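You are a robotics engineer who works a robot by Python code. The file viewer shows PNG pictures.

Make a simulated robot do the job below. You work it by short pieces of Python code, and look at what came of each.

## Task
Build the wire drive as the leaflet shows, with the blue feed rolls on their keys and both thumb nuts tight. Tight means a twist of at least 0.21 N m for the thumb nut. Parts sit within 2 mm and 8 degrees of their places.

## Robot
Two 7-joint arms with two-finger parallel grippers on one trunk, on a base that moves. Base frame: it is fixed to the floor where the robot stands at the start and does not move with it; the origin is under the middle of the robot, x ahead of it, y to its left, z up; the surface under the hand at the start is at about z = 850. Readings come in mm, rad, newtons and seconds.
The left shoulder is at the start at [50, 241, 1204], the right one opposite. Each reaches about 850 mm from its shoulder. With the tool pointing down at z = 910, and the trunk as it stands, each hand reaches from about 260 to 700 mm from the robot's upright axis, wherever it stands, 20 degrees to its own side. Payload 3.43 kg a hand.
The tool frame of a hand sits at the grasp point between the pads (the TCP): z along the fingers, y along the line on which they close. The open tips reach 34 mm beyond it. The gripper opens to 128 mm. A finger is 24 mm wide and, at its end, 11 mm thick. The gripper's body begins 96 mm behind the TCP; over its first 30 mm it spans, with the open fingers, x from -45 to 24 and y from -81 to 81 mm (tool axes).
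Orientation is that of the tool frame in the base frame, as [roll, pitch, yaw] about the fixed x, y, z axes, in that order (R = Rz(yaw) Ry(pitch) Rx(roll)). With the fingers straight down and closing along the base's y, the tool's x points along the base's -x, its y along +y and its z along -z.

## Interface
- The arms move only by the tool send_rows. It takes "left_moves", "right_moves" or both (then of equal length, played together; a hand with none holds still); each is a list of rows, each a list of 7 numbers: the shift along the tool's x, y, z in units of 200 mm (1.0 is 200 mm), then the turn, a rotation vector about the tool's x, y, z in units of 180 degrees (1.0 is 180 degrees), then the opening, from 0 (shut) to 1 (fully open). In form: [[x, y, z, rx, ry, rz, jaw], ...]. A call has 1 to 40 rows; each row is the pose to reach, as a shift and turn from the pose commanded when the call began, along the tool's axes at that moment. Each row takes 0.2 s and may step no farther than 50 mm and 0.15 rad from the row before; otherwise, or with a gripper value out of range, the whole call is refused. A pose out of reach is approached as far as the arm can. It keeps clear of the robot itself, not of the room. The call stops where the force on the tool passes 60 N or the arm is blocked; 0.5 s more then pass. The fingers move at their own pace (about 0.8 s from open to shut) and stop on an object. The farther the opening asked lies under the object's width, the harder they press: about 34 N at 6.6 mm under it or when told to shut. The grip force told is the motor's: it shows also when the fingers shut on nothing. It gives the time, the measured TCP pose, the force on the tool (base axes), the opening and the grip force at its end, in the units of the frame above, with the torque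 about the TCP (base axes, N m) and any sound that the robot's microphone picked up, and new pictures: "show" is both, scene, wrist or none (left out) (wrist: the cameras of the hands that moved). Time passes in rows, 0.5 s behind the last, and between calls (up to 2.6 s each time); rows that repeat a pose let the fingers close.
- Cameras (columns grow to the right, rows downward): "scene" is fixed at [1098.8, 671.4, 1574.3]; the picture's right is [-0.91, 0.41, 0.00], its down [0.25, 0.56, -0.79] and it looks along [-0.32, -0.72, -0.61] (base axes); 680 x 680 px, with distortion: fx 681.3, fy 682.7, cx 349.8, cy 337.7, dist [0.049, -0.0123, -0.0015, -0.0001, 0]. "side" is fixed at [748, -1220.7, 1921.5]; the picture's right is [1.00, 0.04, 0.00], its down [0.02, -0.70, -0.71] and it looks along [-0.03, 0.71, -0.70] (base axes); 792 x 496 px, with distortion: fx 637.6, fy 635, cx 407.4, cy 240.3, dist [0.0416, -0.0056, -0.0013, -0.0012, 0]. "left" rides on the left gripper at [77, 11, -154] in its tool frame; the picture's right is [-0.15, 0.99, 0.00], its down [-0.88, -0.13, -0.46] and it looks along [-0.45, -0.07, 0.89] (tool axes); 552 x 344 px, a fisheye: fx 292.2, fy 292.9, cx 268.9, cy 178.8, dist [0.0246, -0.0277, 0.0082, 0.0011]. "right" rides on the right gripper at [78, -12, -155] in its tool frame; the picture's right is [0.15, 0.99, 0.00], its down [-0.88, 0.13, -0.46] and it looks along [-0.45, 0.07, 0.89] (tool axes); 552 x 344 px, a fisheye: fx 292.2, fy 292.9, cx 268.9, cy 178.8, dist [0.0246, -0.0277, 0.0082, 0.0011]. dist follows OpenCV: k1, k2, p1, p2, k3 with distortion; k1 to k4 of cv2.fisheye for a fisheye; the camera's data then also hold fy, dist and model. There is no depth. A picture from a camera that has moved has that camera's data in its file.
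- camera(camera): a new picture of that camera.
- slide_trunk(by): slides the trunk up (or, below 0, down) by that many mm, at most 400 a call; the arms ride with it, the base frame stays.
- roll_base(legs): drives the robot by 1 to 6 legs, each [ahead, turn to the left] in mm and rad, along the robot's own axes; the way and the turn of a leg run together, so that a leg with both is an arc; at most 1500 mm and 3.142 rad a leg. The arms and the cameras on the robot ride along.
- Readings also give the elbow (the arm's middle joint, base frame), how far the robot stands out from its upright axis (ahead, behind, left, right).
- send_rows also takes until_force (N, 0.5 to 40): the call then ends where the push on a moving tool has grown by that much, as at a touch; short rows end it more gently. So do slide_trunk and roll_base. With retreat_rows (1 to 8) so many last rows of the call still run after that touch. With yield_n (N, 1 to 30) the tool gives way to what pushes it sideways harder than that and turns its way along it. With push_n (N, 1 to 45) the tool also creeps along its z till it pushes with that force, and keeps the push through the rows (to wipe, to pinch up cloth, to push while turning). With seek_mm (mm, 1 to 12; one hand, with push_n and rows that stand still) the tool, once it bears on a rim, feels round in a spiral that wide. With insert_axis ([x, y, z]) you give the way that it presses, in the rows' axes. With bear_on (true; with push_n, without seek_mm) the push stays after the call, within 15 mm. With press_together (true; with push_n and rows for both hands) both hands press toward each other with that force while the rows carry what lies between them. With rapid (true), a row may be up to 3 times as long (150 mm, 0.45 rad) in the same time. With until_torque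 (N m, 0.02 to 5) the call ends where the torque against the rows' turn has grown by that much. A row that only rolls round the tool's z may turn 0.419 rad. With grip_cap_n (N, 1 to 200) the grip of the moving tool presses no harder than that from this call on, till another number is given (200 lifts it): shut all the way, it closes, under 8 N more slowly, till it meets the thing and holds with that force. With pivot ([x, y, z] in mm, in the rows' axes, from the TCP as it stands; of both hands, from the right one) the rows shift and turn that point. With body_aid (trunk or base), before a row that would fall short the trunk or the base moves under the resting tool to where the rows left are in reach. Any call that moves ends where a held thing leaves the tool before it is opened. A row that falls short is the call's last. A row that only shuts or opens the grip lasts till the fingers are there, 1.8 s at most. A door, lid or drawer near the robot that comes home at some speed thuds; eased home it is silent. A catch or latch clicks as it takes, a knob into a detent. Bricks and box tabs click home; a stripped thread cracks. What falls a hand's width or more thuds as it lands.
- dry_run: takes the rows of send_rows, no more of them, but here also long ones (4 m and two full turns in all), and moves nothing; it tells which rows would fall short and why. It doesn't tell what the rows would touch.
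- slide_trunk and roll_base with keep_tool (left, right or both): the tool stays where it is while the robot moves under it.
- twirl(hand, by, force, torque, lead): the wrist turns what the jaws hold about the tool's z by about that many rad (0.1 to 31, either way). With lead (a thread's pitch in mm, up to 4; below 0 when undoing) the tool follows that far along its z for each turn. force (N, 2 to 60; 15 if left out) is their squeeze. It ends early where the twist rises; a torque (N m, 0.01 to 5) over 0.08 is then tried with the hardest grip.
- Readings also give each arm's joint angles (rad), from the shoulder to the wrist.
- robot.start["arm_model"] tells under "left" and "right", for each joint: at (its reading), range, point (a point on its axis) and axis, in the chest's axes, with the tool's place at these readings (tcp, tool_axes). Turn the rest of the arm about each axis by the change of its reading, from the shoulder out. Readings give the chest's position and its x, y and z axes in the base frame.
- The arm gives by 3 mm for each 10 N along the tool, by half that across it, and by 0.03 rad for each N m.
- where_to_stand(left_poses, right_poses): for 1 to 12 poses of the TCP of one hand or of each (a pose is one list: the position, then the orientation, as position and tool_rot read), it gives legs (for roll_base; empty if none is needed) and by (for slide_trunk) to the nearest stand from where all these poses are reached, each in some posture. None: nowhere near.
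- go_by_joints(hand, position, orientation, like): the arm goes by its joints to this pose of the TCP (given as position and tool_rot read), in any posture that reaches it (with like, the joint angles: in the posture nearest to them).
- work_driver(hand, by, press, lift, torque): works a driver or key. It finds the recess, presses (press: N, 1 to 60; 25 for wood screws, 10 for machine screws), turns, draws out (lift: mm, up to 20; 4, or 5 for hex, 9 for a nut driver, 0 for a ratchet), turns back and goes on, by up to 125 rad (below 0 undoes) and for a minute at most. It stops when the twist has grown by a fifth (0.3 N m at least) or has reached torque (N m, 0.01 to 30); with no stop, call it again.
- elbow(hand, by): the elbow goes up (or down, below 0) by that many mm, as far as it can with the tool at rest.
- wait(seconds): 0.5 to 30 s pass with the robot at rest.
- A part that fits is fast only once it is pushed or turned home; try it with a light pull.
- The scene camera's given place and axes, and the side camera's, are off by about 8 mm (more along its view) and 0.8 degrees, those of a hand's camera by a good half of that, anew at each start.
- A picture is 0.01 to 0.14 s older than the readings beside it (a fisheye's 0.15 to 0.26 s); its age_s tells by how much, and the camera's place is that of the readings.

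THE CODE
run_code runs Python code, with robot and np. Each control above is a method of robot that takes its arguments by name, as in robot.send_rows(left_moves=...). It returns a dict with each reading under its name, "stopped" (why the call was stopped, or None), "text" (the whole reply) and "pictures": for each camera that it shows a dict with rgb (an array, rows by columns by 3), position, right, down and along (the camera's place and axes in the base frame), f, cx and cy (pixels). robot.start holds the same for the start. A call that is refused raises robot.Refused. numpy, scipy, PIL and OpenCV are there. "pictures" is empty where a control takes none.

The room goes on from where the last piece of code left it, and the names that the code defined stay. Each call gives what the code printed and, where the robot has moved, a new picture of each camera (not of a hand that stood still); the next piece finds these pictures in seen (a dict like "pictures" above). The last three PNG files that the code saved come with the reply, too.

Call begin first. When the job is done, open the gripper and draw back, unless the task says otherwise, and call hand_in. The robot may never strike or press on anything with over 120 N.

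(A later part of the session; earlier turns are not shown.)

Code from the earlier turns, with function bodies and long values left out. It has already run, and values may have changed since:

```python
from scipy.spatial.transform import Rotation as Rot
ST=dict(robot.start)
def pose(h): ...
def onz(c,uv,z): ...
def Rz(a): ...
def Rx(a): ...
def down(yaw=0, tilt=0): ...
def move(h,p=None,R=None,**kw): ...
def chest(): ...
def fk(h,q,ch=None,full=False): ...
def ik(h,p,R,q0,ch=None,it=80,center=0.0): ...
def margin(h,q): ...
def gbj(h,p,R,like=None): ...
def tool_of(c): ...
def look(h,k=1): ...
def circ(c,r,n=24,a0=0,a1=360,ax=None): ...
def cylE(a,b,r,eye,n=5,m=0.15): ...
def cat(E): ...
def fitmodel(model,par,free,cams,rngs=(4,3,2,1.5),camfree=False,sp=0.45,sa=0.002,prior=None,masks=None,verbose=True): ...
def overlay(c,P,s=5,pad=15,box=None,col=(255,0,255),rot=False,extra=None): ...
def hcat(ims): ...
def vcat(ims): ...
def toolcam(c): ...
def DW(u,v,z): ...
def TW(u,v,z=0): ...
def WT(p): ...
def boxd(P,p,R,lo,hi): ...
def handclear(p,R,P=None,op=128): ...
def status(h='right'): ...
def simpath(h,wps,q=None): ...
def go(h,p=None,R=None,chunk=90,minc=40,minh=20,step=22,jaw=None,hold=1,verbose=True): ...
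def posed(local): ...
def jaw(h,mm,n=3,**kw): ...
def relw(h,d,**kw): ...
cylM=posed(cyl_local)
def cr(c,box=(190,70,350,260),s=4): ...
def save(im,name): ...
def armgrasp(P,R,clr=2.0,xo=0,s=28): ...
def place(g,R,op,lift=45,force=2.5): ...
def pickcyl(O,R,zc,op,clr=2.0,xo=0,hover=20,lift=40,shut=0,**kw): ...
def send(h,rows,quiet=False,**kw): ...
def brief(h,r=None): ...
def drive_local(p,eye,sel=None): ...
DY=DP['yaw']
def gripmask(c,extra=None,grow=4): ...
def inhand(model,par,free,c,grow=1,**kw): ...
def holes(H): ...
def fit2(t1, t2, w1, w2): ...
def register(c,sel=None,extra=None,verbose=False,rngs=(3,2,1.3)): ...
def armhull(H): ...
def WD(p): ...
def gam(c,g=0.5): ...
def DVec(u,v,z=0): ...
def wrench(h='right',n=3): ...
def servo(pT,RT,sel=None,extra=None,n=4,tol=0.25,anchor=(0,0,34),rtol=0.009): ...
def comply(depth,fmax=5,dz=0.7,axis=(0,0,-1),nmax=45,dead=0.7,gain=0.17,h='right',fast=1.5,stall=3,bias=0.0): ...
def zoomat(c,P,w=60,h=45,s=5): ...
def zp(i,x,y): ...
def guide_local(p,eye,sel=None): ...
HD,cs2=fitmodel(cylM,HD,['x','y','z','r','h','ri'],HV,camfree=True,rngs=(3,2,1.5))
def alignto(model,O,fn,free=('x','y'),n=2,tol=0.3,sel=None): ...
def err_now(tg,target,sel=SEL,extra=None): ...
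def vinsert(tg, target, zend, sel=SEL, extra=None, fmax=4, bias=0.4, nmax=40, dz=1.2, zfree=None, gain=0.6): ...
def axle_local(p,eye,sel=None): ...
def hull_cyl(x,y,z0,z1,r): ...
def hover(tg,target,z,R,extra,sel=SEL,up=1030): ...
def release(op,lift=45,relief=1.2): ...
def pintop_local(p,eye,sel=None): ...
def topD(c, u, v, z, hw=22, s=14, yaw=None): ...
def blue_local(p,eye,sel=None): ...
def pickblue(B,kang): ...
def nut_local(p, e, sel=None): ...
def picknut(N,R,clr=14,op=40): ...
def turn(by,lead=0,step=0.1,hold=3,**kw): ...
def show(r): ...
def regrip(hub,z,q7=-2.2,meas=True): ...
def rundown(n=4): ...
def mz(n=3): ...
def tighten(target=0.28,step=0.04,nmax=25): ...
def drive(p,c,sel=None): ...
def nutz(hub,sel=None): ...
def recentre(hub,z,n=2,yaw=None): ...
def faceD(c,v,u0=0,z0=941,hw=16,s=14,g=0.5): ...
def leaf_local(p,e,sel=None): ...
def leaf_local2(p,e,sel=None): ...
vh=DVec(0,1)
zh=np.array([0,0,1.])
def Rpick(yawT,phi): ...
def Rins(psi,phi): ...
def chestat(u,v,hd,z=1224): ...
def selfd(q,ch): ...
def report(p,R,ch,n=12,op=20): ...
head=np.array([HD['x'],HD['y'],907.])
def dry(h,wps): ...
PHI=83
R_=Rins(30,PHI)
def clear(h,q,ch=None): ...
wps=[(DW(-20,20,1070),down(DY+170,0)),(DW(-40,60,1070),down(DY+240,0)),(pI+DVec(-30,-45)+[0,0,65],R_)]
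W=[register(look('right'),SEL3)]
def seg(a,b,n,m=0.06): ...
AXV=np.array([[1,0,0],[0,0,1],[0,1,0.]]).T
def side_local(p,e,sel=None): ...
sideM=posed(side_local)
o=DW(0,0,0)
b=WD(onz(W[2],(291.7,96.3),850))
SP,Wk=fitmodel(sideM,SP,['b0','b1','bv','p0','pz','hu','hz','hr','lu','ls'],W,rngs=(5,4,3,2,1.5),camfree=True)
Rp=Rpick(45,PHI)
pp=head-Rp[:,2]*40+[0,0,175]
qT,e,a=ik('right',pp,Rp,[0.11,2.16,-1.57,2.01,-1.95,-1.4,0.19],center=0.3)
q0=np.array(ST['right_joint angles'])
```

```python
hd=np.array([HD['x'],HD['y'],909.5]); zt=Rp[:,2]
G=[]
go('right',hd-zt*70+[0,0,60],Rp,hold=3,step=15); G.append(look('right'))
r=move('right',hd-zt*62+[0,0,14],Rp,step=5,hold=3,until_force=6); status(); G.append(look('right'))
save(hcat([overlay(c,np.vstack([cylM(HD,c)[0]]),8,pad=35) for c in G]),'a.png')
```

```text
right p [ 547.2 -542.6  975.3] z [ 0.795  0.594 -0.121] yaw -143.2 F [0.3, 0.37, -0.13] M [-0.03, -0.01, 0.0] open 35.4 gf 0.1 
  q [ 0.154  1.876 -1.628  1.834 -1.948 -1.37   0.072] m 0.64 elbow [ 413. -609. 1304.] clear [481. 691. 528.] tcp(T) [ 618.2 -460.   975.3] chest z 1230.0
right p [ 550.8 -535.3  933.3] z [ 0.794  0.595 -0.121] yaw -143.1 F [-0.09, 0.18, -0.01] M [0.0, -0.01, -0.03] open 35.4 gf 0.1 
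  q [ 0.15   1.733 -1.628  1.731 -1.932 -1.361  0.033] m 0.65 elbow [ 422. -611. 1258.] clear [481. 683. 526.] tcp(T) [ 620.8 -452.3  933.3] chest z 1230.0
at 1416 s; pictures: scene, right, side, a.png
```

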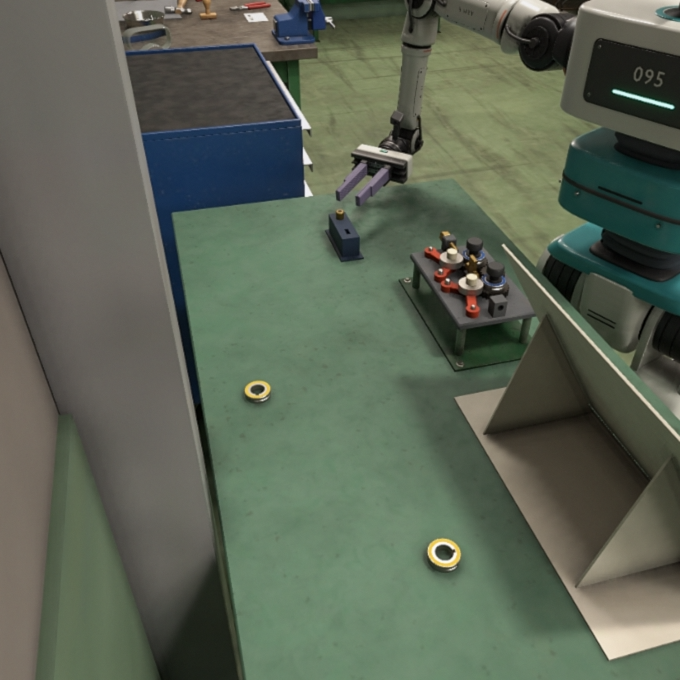

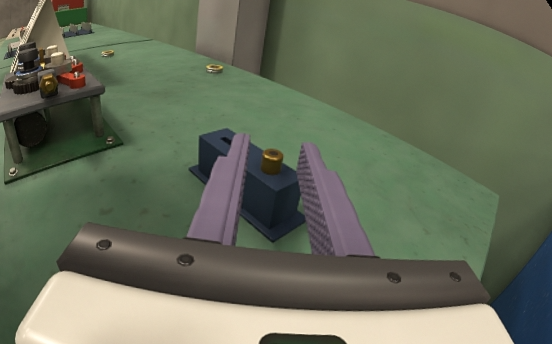

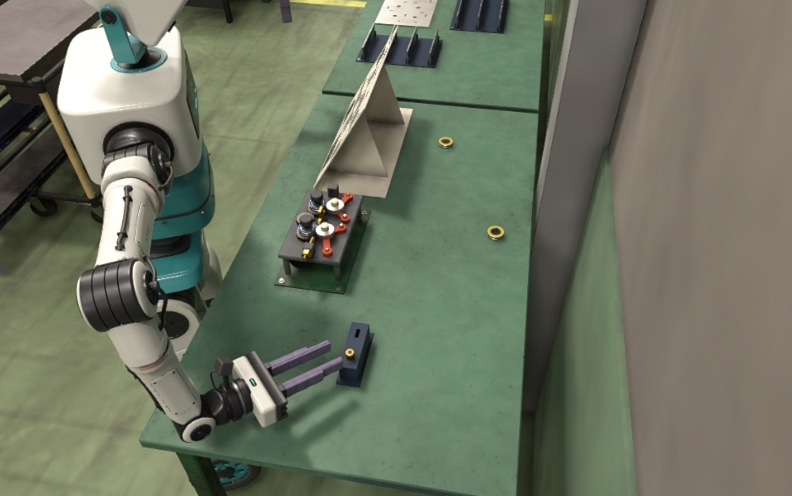

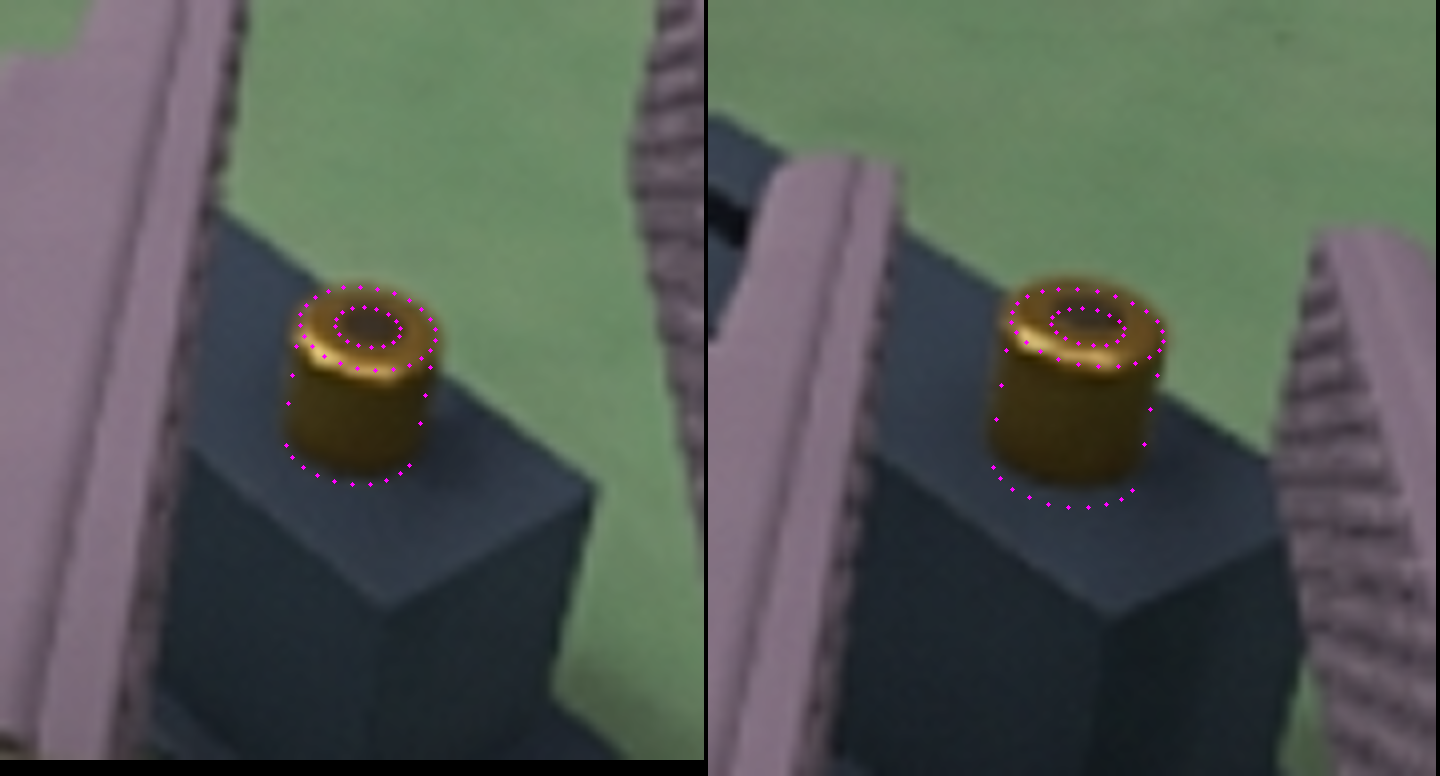

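```python
def inl_local(p,e,sel=None):
    az=np.degrees(np.arctan2(e[1],e[0])); E={}
    E['head']=cylE((0,0,1.5),(0,0,p['h']-2),p['r'],e,6)+[circ((0,0,p['h']-0.5),p['r']-0.5,9,az+115,az+245),circ((0,0,p['h']),p['ri'],12),circ((0,0,0.3),p['r']-0.3,9,az-60,az+60)]
    E['tube']=cylE((0,0,-p['t0']),(0,0,-p['L']+p['tc']),p['rt'],e,10)
    E['tip']=[circ((0,0,-p['L']),p['re'],7,az-55,az+55)]
    return cat([x for k_ in E if k_ in (sel or ['head']) for x in E[k_]])
inlM=posed(inl_local)
for c in G: c['mask']=gripmask(c,grow=1)
I0=dict(x=HD['x'],y=HD['y'],z=895.5,yaw=0,h=16,r=8.4,ri=3.8,t0=10,L=40,tc=4,rt=4,re=3)
I1,Gk=fitmodel(inlM,I0,['x','y','z','h','r','ri'],G,rngs=(3,2,1.5),camfree=True,prior=dict(x=0.7,y=0.7))
print([ (k_['position']-c['position']).round(2) for k_,c in zip(Gk,G)])
r=move('right',hd-zt*45+[0,0,6],Rp,step=3,hold=3,until_force=4); G.append(look('right')); G[-1]['mask']=gripmask(G[-1],grow=1)
I1,Gk=fitmodel(inlM,I0,['x','y','z','h','r','ri'],G,rngs=(3,2,1.5),camfree=True,prior=dict(x=0.7,y=0.7))
save(hcat([overlay(c,inlM(I1,c)[0],8,pad=22) for c in Gk]),'a.png')
```

```text
x=601.35(0.62) y=-500.01(0.51) z=895.30(0.80) h=16.90(0.27) r=8.41(0.12) ri=3.68(0.15) | n 80 med|r| 0.16
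[array([0.05, 0.21, 0.17]), array([-0.04, -0.17, -0.17])]
right p [ 566. -528.  920.] z [ 0.788  0.603 -0.121] yaw -142.6 F [0.06, -0.13, -0.12] M [-0.01, -0.02, -0.02] open 35.4 gf 0.0 
x=601.44(0.61) y=-500.06(0.47) z=895.00(0.68) h=16.92(0.21) r=8.41(0.10) ri=3.62(0.13) | n 119 med|r| 0.15
at 1418 s; pictures: scene, right, side, a.png
```

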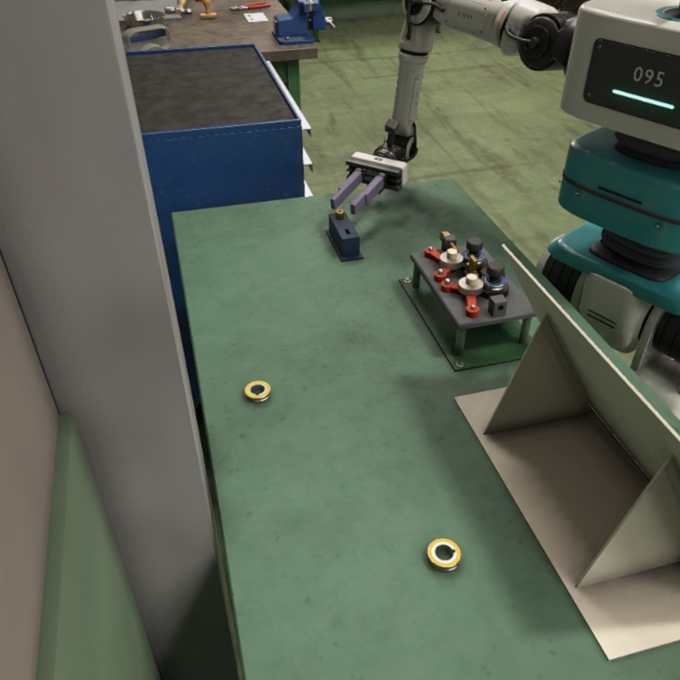

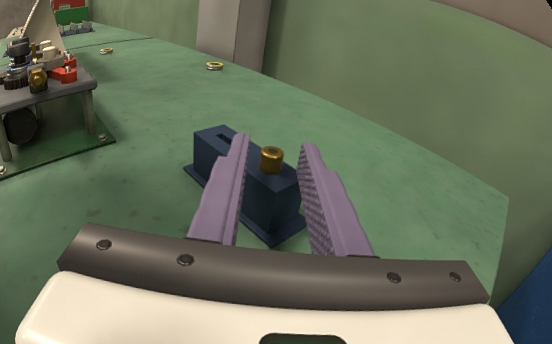

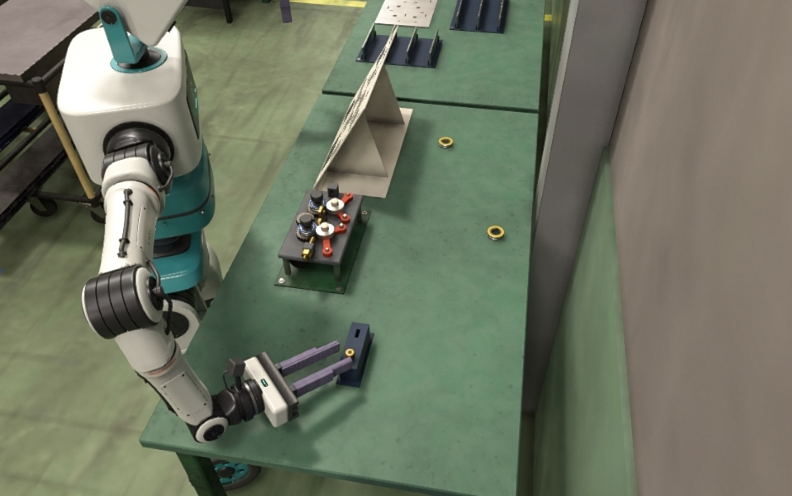

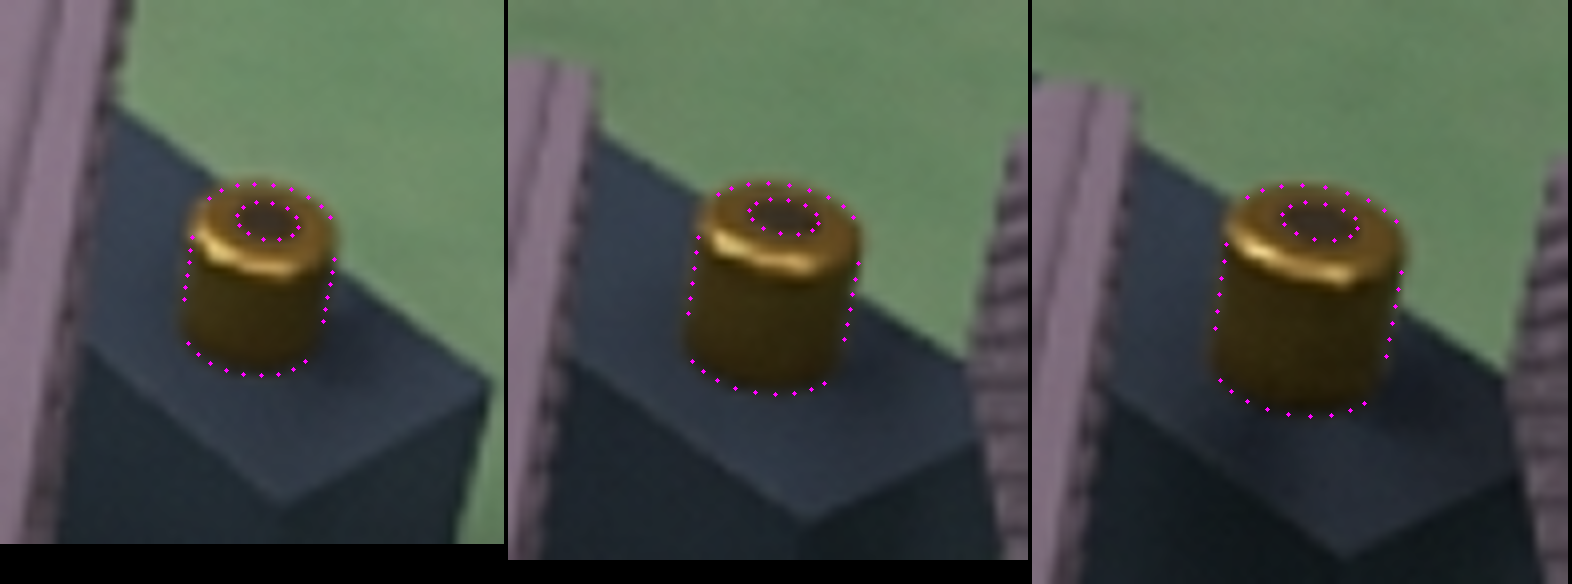

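```python
def headrel():
    c=look('right'); c['mask']=gripmask(c,grow=0)
    _,ks=fitmodel(inlM,I1,[],[c],rngs=(3,2,1.5),camfree=True,verbose=False); tp,tR=tool_of(ks[0]); return ks[0],tp,tR
gp=np.array([I1['x'],I1['y'],909.6])
r=move('right',gp-zt*24+[0,0,2],Rp,step=3,hold=3,until_force=3,quiet=True); assert not r['stopped']
for i in range(4):
    k_,tp,tR=headrel(); d=gp-tR[:,2]*24-tp; print('d',d,'tool axes',tR.T@d,'tilt',np.degrees(np.arcsin(-tR[2,2])),'roll',np.degrees(tR[2,1]))
    if abs(d[2])<0.6 and abs(d@tR[:,1])<0.35 and np.linalg.norm(d)<1.2: break
    r=relw('right',d*0.85,step=1,hold=3,until_force=3,quiet=True); assert not r['stopped']
kpre=k_; print(wrench())
jaw('right',22,3,quiet=True); r=jaw('right',0,6); g1=look('right'); print(wrench(n=4))
save(hcat([overlay(kpre,inlM(I1,kpre)[0],8,pad=30),overlay(g1,inlM(I1,g1)[0],8,pad=30)]),'a.png')
```

```text
d [ 0.215 -0.787 -1.895] tool axes [-1.917  0.759 -0.069] tilt 6.9932958048246 roll -0.029258096929001696
d [ 0.477 -0.697 -0.354] tool axes [-0.356  0.844  0.008] tilt 6.96508992868368 roll 0.01901522287686297
d [-0.224  0.463  0.839] tool axes [ 0.845 -0.504 -0.003] tilt 6.926919523522476 roll 0.0430885775142384
d [-0.149  0.587 -0.315] tool axes [-0.285 -0.558  0.271] tilt 6.934376915369482 roll -0.0339069216388277
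(array([-0.05, -0.04, -0.16]), array([0.  , 0.01, 0.02]))
right p [ 582.7 -513.6  912.3] z [ 0.794  0.596 -0.12 ] yaw -143.1 F [0.07, -0.21, -0.06] M [-0.01, -0.03, 0.0] open 16.5 gf 33.9 
(array([ 0.2 , -0.26, -0.02]), array([-0.02,  0.  ,  0.01]))
at 1429 s; pictures: scene, right, side, a.png
```

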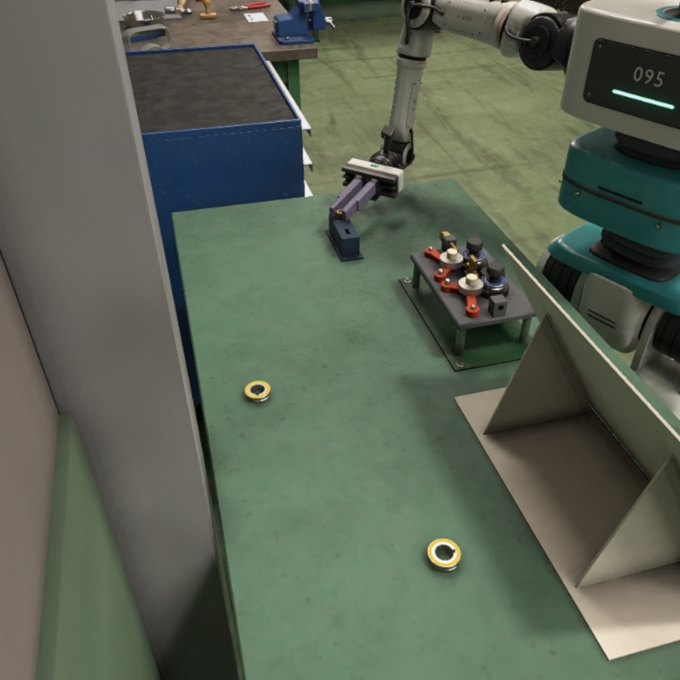

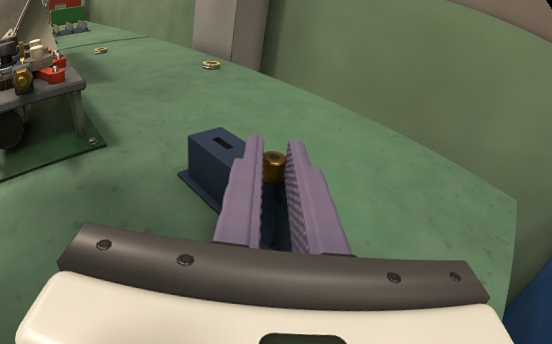

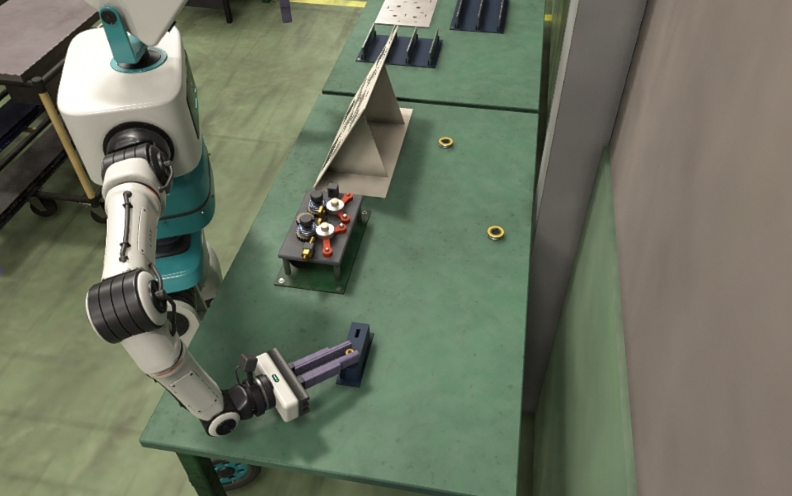

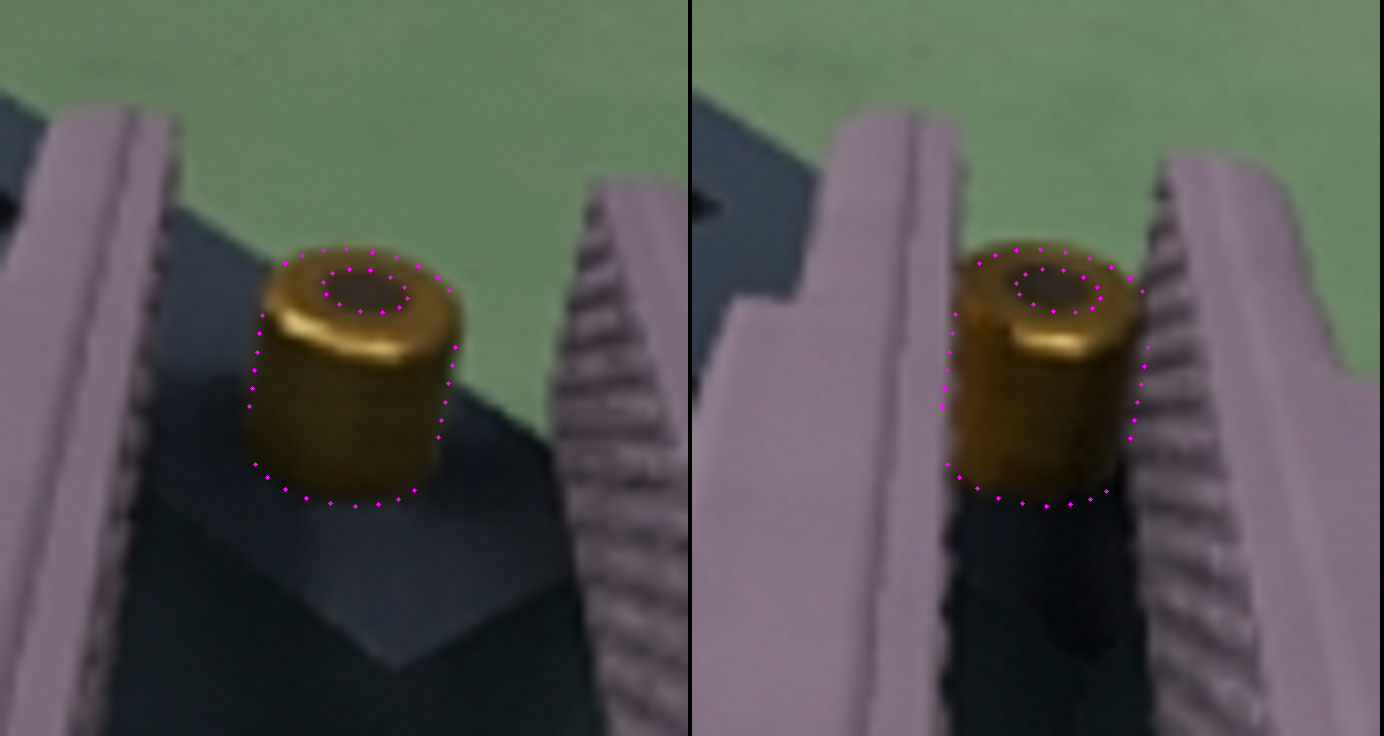

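```python
tpg,tRg=tool_of(g1); pg_read=pose('right')
L_=[]
for dz in(15,15,15,20):
    r=relw('right',(0,0,dz),step=2,until_force=4,hold=3,quiet=True); print(pose('right')[0],r.get('right_mean force'),r['right_moment'],r['stopped']); L_.append(look('right'))
    assert not r['stopped']
save(hcat([cr(gam(c,0.7),(235,125,315,250),6) for c in L_]),'a.png')
```

```text
[ 582.8 -513.8  928.8] [-0.34, 0.11, -0.77] [-0.03, 0.03, 0.02] None
[ 583.3 -514.8  942.8] [0.11, -0.07, -0.22] [-0.01, -0.01, -0.01] None
[ 583.9 -514.3  958.3] [-0.09, -0.11, -0.4] [-0.01, 0.02, 0.01] None
[ 583.  -514.4  979.3] [-0.05, -0.07, -0.54] [-0.02, 0.0, -0.02] None
at 1439 s; pictures: scene, right, side, a.png
```

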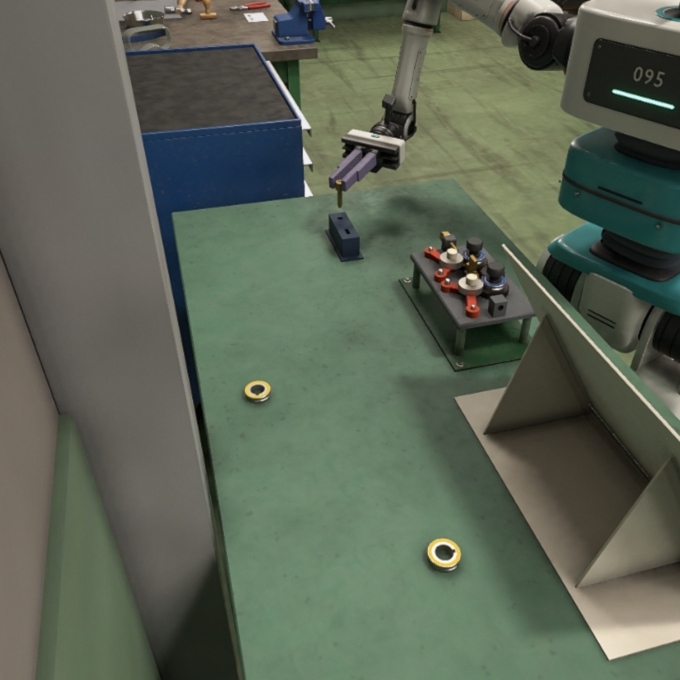

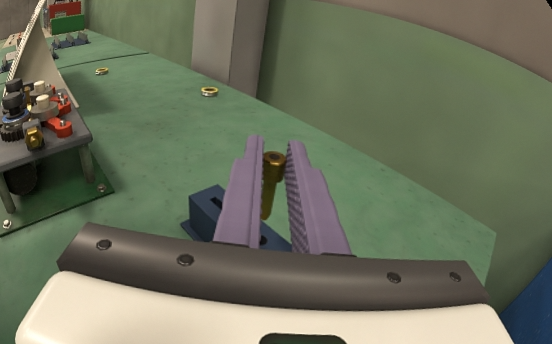

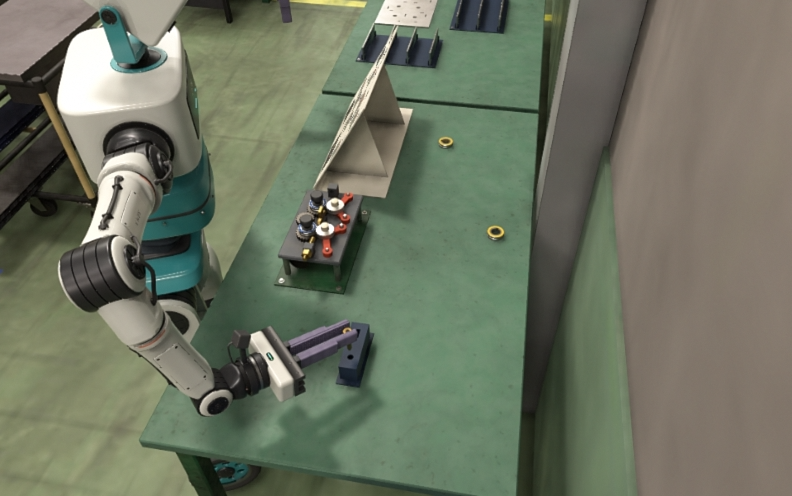

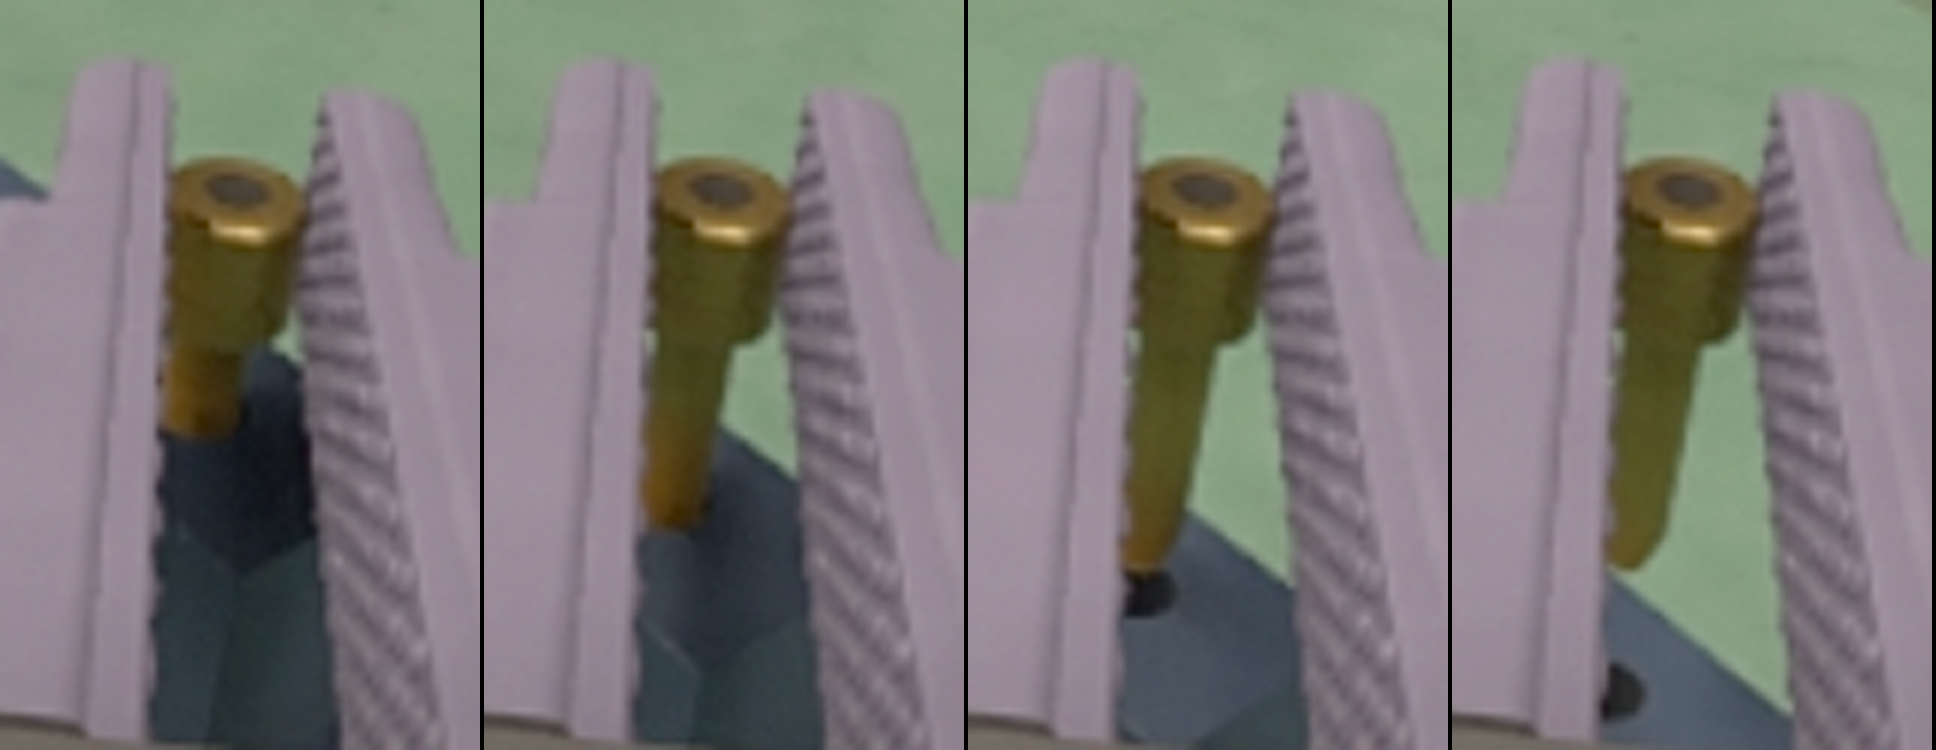

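```python
kk=dict(g1); kk['mask']=gripmask(g1,grow=0)
tp0,tR0=tool_of(kpre)
# guide frame in tool axes as gripped
o_t=tRg.T@(np.array([I1['x'],I1['y'],I1['z']])-tpg); print(o_t,tR0.T@(np.array([I1['x'],I1['y'],I1['z']])-tp0),tRg.T@zh)
IH=dict(I1,R0=tRg.T,x=o_t[0],y=o_t[1],z=o_t[2],yaw=0,rx=0,ry=0,L=42,t0=8,tc=7,rt=4.4,re=2.6,sel=['head','tube','tip'])
R0g=Rpick(0,PHI); R0g=np.array([[np.cos(np.radians(7)),0,np.sin(np.radians(7))]])  # placeholder
a_=tRg.T@zh; a_[1]=0; a_/=np.linalg.norm(a_); IH['R0']=np.c_[np.cross([0,1,0],a_),[0,1,0],a_]
tc=toolcam(L_[3]); tc.pop('sm',None); tc['mask']=gripmask(L_[3],grow=0)
IH2,_=fitmodel(inlM,IH,['x','y','z','rx','L','rt'],[tc],rngs=(3,2,1.5,1.2),prior=dict(x=0.4,z=0.4,y=0.6,rx=1.0))
tipT=np.array([IH2['x'],IH2['y'],IH2['z']])-IH2['L']*(IH2['R0']@Rx(IH2['rx']))[:,2]; print('tip',tipT,'axis',(IH2['R0']@Rx(IH2['rx']))[:,2])
save(overlay(tc,inlM(IH2,tc)[0],10,pad=15),'a.png')
```

```text
[-15.194   0.951  25.673] [-14.776  -0.55   26.034] [ 0.993 -0.    -0.12 ]
x=-14.83(0.18) y=0.15(0.24) z=25.85(0.37) rx=0.31(0.74) L=41.63(0.55) rt=4.33(0.46) | n 34 med|r| 0.14
tip [-56.159   0.377  30.832] axis [ 0.993 -0.005 -0.12 ]
at 1439 s; pictures: a.png
```

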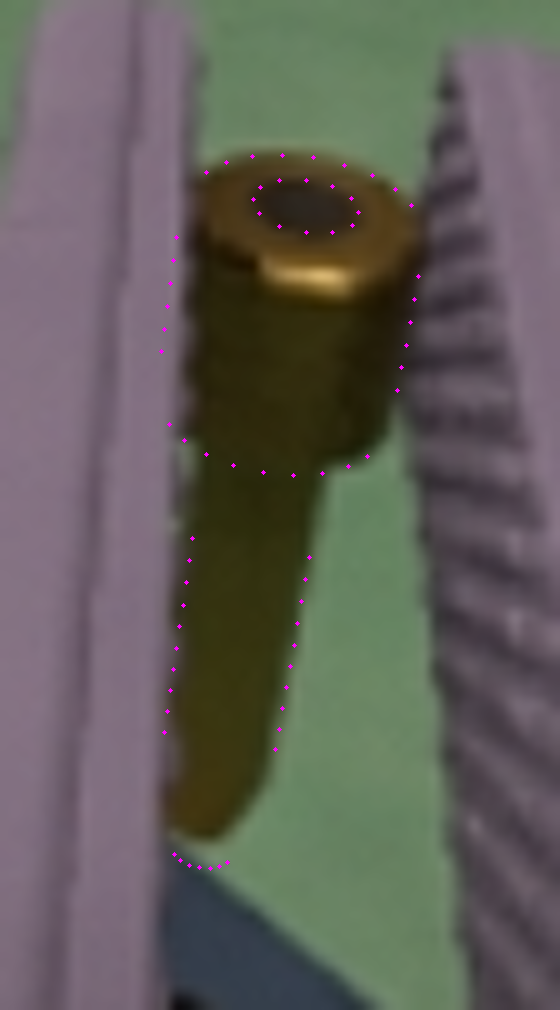

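```python
aT=np.array([0.9928,-0.003,-0.12]); aT/=np.linalg.norm(aT); oT=np.array([-14.9,0.15,25.85]); LT_=40.5; tipT=oT-aT*LT_
OPC=17
def Rguide(psi):
    R=Rins(psi,PHI); a=R@aT; w=np.cross(a,vh); return Rot.from_rotvec(w).as_matrix()@R
RI=Rguide(30)
def Ptip(u,v,z,R=None): R=RI if R is None else R; return DW(u,v,z)-R@tipT
for v in(115,117): print(v,handclear(Ptip(-0.3,v,942.4),RI,op=17),handclear(Ptip(-0.3,v,942.4)-RI[:,2]*30,RI,op=17))
go('right',pp+[0,0,10],Rp,step=15)
Rv=down(DY+150,0); pv=TW(680,-330,1110)
qT,e,a=ik('right',pv,Rv,[1.923,1.33,-1.632,1.855,1.735,-1.813,-1.637]); print(qT,e,a)
r=gbj('right',pv,Rv,like=qT); status(); print(ST['right_opening'])
c=look('right'); tc=toolcam(c); tc.pop('sm',None); save(overlay(tc,inlM(IH2,tc)[0],10,pad=15),'a.png')
```

```text
115 4.366046599577832 4.366046599577842
117 2.456156982227851 2.45615698222786
right p [ 570.2 -523.8 1095.2] z [ 0.792  0.598 -0.121] yaw -143.0 F [-0.1, 0.7, -0.5] M [-0.01, 0.01, -0.02] open 16.5 gf 33.6 
  q [ 0.195  2.251 -1.492  2.084 -1.946 -1.265  0.258] m 0.31 elbow [ 374. -570. 1402.] clear [481. 673. 509.] tcp(T) [ 638.3 -438.2 1095.2] chest z 1230.0
[ 1.937  1.318 -1.624  1.838  1.742 -1.837 -1.64 ] 1.0951110291880822e-06 2.873311942848176e-09
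Traceback (most recent call last):
  File "code122", line 11, in <module>
    r=gbj('right',pv,Rv,like=qT); status(); print(ST['right_opening'])
  File "code12", line 8, in gbj
    r=upd(robot.go_by_joints(**kw)); LOG.append(r['text']); brief(h,r); print('  q',ST[h+'_joint angles'],'elbow',ST[h+'_elbow'])
          ~~~~~~~~~~~~~~~~~~^^^^^^
Refused: it found no way there; nothing moved
at 1441 s; pictures: scene, right, side
```

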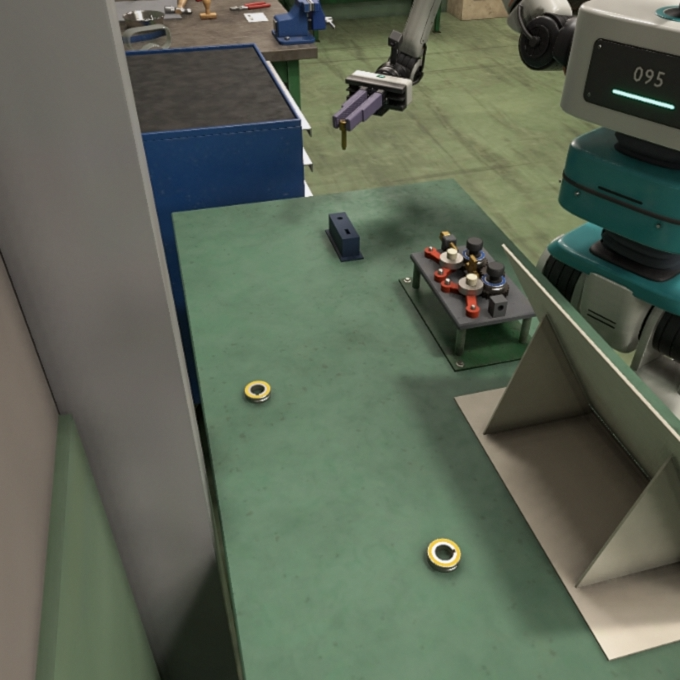

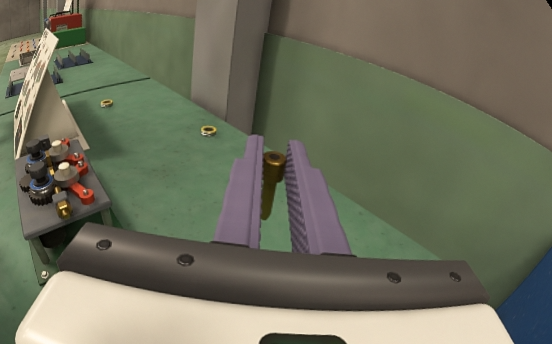

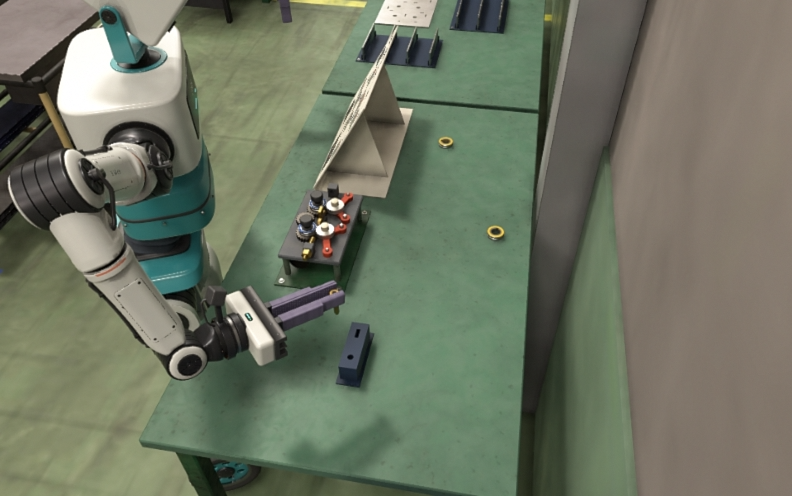

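```python
q0=np.array(ST['right_joint angles'])
Rv=down(DY+200,0); pv=TW(660,-340,1090)
qT,e,a=ik('right',pv,Rv,[1.923,1.33,-1.632,1.855,-1.41,1.81,0.7],center=0.3); print(qT,e,a)
for t in np.linspace(0,1,9):
    q=q0+(qT-q0)*t; p,R,pts,_=fk('right',q,None,True); print(q.round(2),WT(p).round(),R[:,2].round(2),WT(pts[3]).round())
print(simpath('right',[(DW(-20,20,1070),down(DY+210,0)),(DW(-40,60,1070),down(DY+240,0)),(wps[2][0],RI),(Ptip(-0.3,115,942.4),RI)],q=qT))
```

```text
[ 1.842  1.399 -1.554  1.942 -1.422  1.818  0.651] 5.209785393794664e-13 4.818412843852454e-16
[ 0.2   2.25 -1.49  2.08 -1.95 -1.26  0.26] [ 638. -437. 1096.] [ 0.79  0.6  -0.12] [ 373. -573. 1407.]
[ 0.4   2.14 -1.5   2.07 -1.88 -0.88  0.31] [ 677. -442. 1042.] [ 0.84  0.48 -0.26] [ 358. -600. 1370.]
[ 0.61  2.04 -1.51  2.05 -1.81 -0.49  0.36] [ 708. -434.  998.] [ 0.82  0.4  -0.41] [ 354. -617. 1331.]
[ 0.81  1.93 -1.52  2.03 -1.75 -0.11  0.41] [ 728. -413.  966.] [ 0.75  0.35 -0.56] [ 362. -626. 1293.]
[ 1.02  1.83 -1.52  2.01 -1.68  0.28  0.45] [ 735. -382.  952.] [ 0.63  0.34 -0.7 ] [ 380. -627. 1262.]
[ 1.22  1.72 -1.53  2.   -1.62  0.66  0.5 ] [ 730. -351.  957.] [ 0.47  0.34 -0.82] [ 405. -620. 1240.]
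[ 1.43  1.61 -1.54  1.98 -1.55  1.05  0.55] [ 713. -329.  984.] [ 0.29  0.29 -0.91] [ 433. -608. 1230.]
[ 1.64  1.51 -1.55  1.96 -1.49  1.43  0.6 ] [ 689. -324. 1028.] [ 0.13  0.18 -0.97] [ 462. -592. 1233.]
[ 1.84  1.4  -1.55  1.94 -1.42  1.82  0.65] [ 660. -340. 1090.] [-0. -0. -1.] [ 486. -573. 1250.]
(array([ 1.717, -0.216, -1.902,  1.545, -1.767,  1.62 ,  0.667]), array([234., 128.,   4.]), np.float64(0.1854249115262399), np.float64(7.802301615724876e-06))
at 1441 s; pictures: none, as the robot has not moved
```

```python
def lift_q(q,ptar):
    q=q.copy()
    for _ in range(50):
        p,R,pts,axs=fk('right',q,None,True); J=np.cross(axs[:4],p-pts[:4]).T; q[:4]+=np.clip(np.linalg.pinv(J)@(ptar-p),-.1,.1)
    return q
Q=[q0]
for t in(0.25,0.58,0.8,1.0):
    q=q0+(qT-q0)*t; p=fk('right',q)[0]; Q.append(lift_q(q,np.r_[p[:2],1085]) if t<1 else qT)
for a,b in zip(Q[:-1],Q[1:]):
    print(b.round(2),'m %.2f'%margin('right',b).min(),[int(fk('right',a+(b-a)*s)[0][2]) for s in np.linspace(0,1,5)],WT(fk('right',b)[0]).round())
assert min(margin('right',b).min() for b in Q)>0.08
for b in Q[1:]:
    p,R=fk('right',b); r=gbj('right',p,R,like=b); assert not r['stopped'] and np.abs(np.array(ST['right_joint angles'])-b).max()<0.5
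status()
c=look('right'); tc=toolcam(c); tc.pop('sm',None); save(overlay(tc,inlM(IH2,tc)[0],10,pad=15),'a.png')
```

```text
[ 0.7   2.22 -1.45  2.17 -1.81 -0.49  0.36] m 0.34 [1095, 1089, 1085, 1084, 1085] [ 708. -434. 1085.]
[ 1.29  1.97 -1.38  2.2  -1.64  0.52  0.49] m 0.32 [1085, 1075, 1072, 1075, 1085] [ 733. -361. 1085.]
[ 1.63  1.7  -1.42  2.12 -1.53  1.2   0.57] m 0.40 [1085, 1079, 1077, 1079, 1085] [ 704. -325. 1085.]
[ 1.84  1.4  -1.55  1.94 -1.42  1.82  0.65] m 0.19 [1085, 1077, 1076, 1080, 1089] [ 660. -340. 1090.]
right p [ 640.2 -529.7 1084.9] z [ 0.878  0.378 -0.295] yaw -158.2 F [0.3, 0.5, -1.4] M [0.01, -0.02, 0.0] open 16.5 gf 33.4 
  q [0.66, 2.224, -1.438, 2.164, -1.798, -0.524, 0.349] elbow [221.7, -644.5, 1368.6]
right p [ 676.  -460.9 1083.4] z [ 0.717  0.352 -0.601] yaw -165.9 F [-0.2, 0.0, -1.0] M [-0.02, 0.0, 0.0] open 16.5 gf 33.9 
  q [1.248, 1.972, -1.361, 2.192, -1.637, 0.503, 0.483] elbow [237.8, -676.3, 1268.1]
right p [ 651.5 -420.1 1085.9] z [ 0.428  0.306 -0.851] yaw -168.0 F [-0.1, -0.2, -0.4] M [-0.02, -0.01, 0.03] open 16.5 gf 33.8 
  q [1.484, 1.707, -1.278, 2.112, -1.506, 1.19, 0.572] elbow [313.6, -670.8, 1233.2]
right p [ 606.6 -429.7 1086.8] z [-0.003  0.003 -1.   ] yaw -168.0 F [-0.1, -1.0, -0.8] M [0.0, 0.0, 0.05] open 16.5 gf 34.3 
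  q [1.522, 1.388, -1.199, 1.939, -1.457, 1.878, 0.656] elbow [404.0, -632.0, 1229.3]
  q [ 1.522  1.388 -1.199  1.939 -1.457  1.878  0.656] m 0.13 elbow [ 489. -569. 1229.] clear [480. 455. 382.] tcp(T) [ 661.1 -339.9 1086.8] chest z 1226.0
at 1448 s; pictures: scene, right, side, a.png
```

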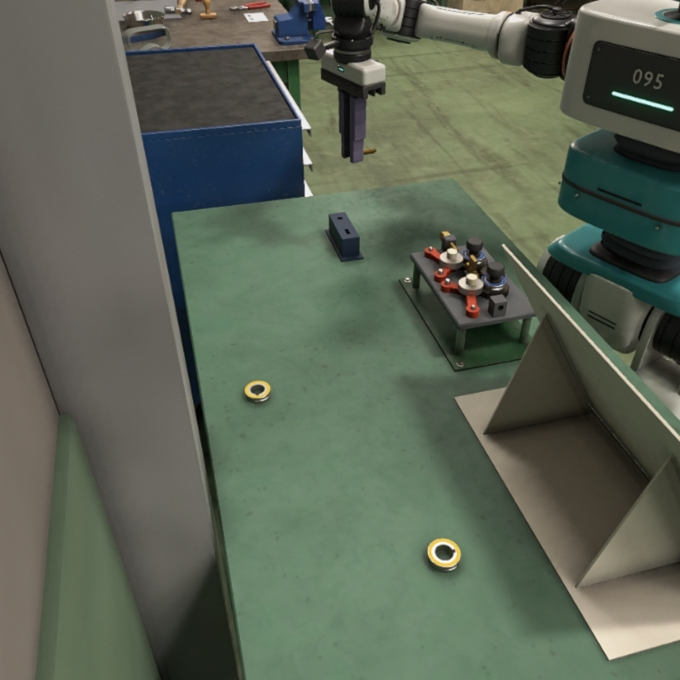

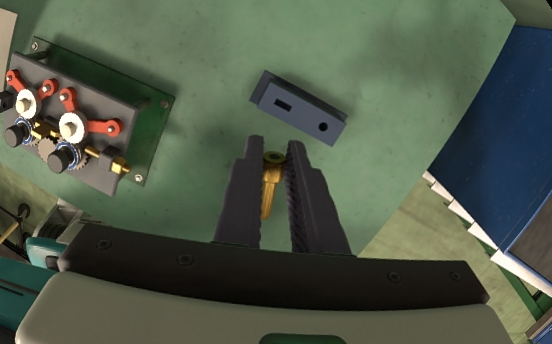

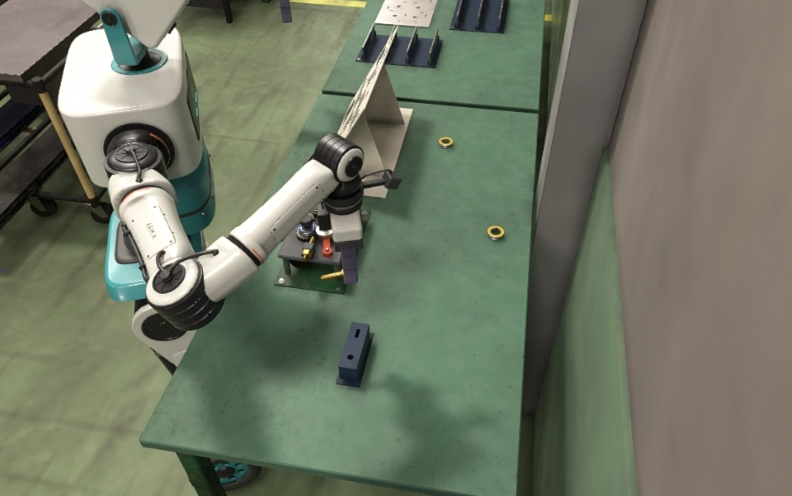

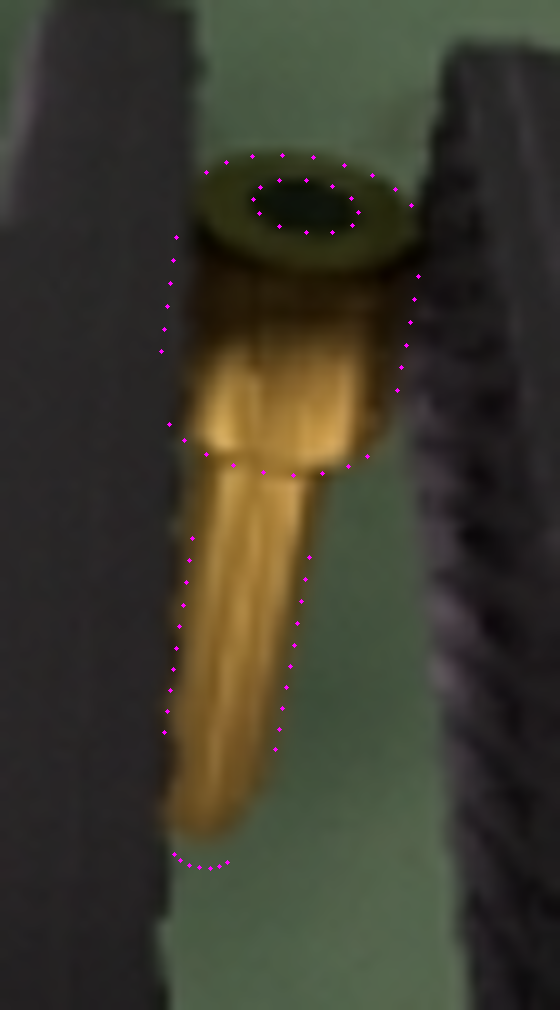

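```python
tc['mask']=gripmask(c,grow=0); tc['mask'][205:225,262:275]=255
IH3,_=fitmodel(inlM,dict(IH2,L=39.5,re=1.6,tc=6),['L','rt'],[tc],rngs=(2,1.5,1.2)); LT_=IH3['L']; tipT=oT-aT*LT_; print(tipT)
EDGE=np.array([DW(-7.5+(z-1000)*0.572+du,v,z) for z in np.arange(850,1112,1.5) for du in(0,2.5,5) for v in(196.3,200,205,212,220,235,260,290)])
def gap(p,R,op=17):
    return min(boxd(EDGE,p,R,(-12.2,-op/2-11,9),(12.2,op/2+11,34)),boxd(EDGE,p,R,(-12.2,-op/2-20,-96),(12.2,op/2+20,9))),boxd(EDGE,p,R,(-45,-81,-170),(30,81,-96))
for psi in(25,30,35,40,45):
    R=Rguide(psi); print(psi,np.round(gap(Ptip(-0.3,114.5,942.4,R),R),1))
RI=Rguide(35)
go('right',DW(-20,20,1075),down(DY+210,0),verbose=False)
go('right',DW(-40,60,1070),down(DY+240,0),verbose=False)
go('right',Ptip(-30,85,1000),RI,hold=3)
def regS(c=None,sel=None):
    c=dict(look('right') if c is None else c); c['mask']=gripmask(c,[np.vstack([circ(oT+aT*s,r_,12,ax=IH['R0'])[0] for s,r_ in((17,9),(0,9),(-LT_,4.5))])],grow=2)
    _,cs=fitmodel(lambda p,k:sideM(p,k,sel),SP,[],[c],rngs=(3,2,1.3),camfree=True,verbose=False); k=cs[0]; k['dreg']=tool_of(k)[0]-tool_of(c)[0]; return k
def tipnow(k=None):
    k=regS() if k is None else k; tp,tR=tool_of(k); a=Rz(-DY)@(tR@aT); return WD(tp+tR@tipT),a,k
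t,a,k=tipnow(); print(t,a,k['dreg'])
save(overlay(gam(k,.7),sideM(SP,k)[0],4,box=(110,30,410,240)),'a.png')
```

```text
L=39.67(0.39) rt=3.06(0.13) | n 44 med|r| 0.21
[-54.281   0.269  30.61 ]
25 [ 7.3 12.9]
30 [ 8.  24.3]
35 [ 8.6 35.2]
40 [ 9.1 45.6]
45 [ 9.5 55.4]
right p [ 480.2   -7.5 1018.9] z [ 0.549 -0.198 -0.812] yaw -98.2 F [0.3, 0.17, -0.63] M [0.0, 0.04, 0.02] open 16.5 gf 34.0 
  q [ 1.843 -0.208 -1.815  1.751 -1.696  1.758  0.822] m 0.19 elbow [ 520. -131. 1303.] clear [261. 188.  44.] tcp(T) [ 476.5   60.3 1018.9] chest z 1230.1
[-30.351  83.952 998.825] [-0.003  1.     0.   ] [ 0.053  0.941 -0.096]
at 1455 s; pictures: scene, right, side, a.png
```

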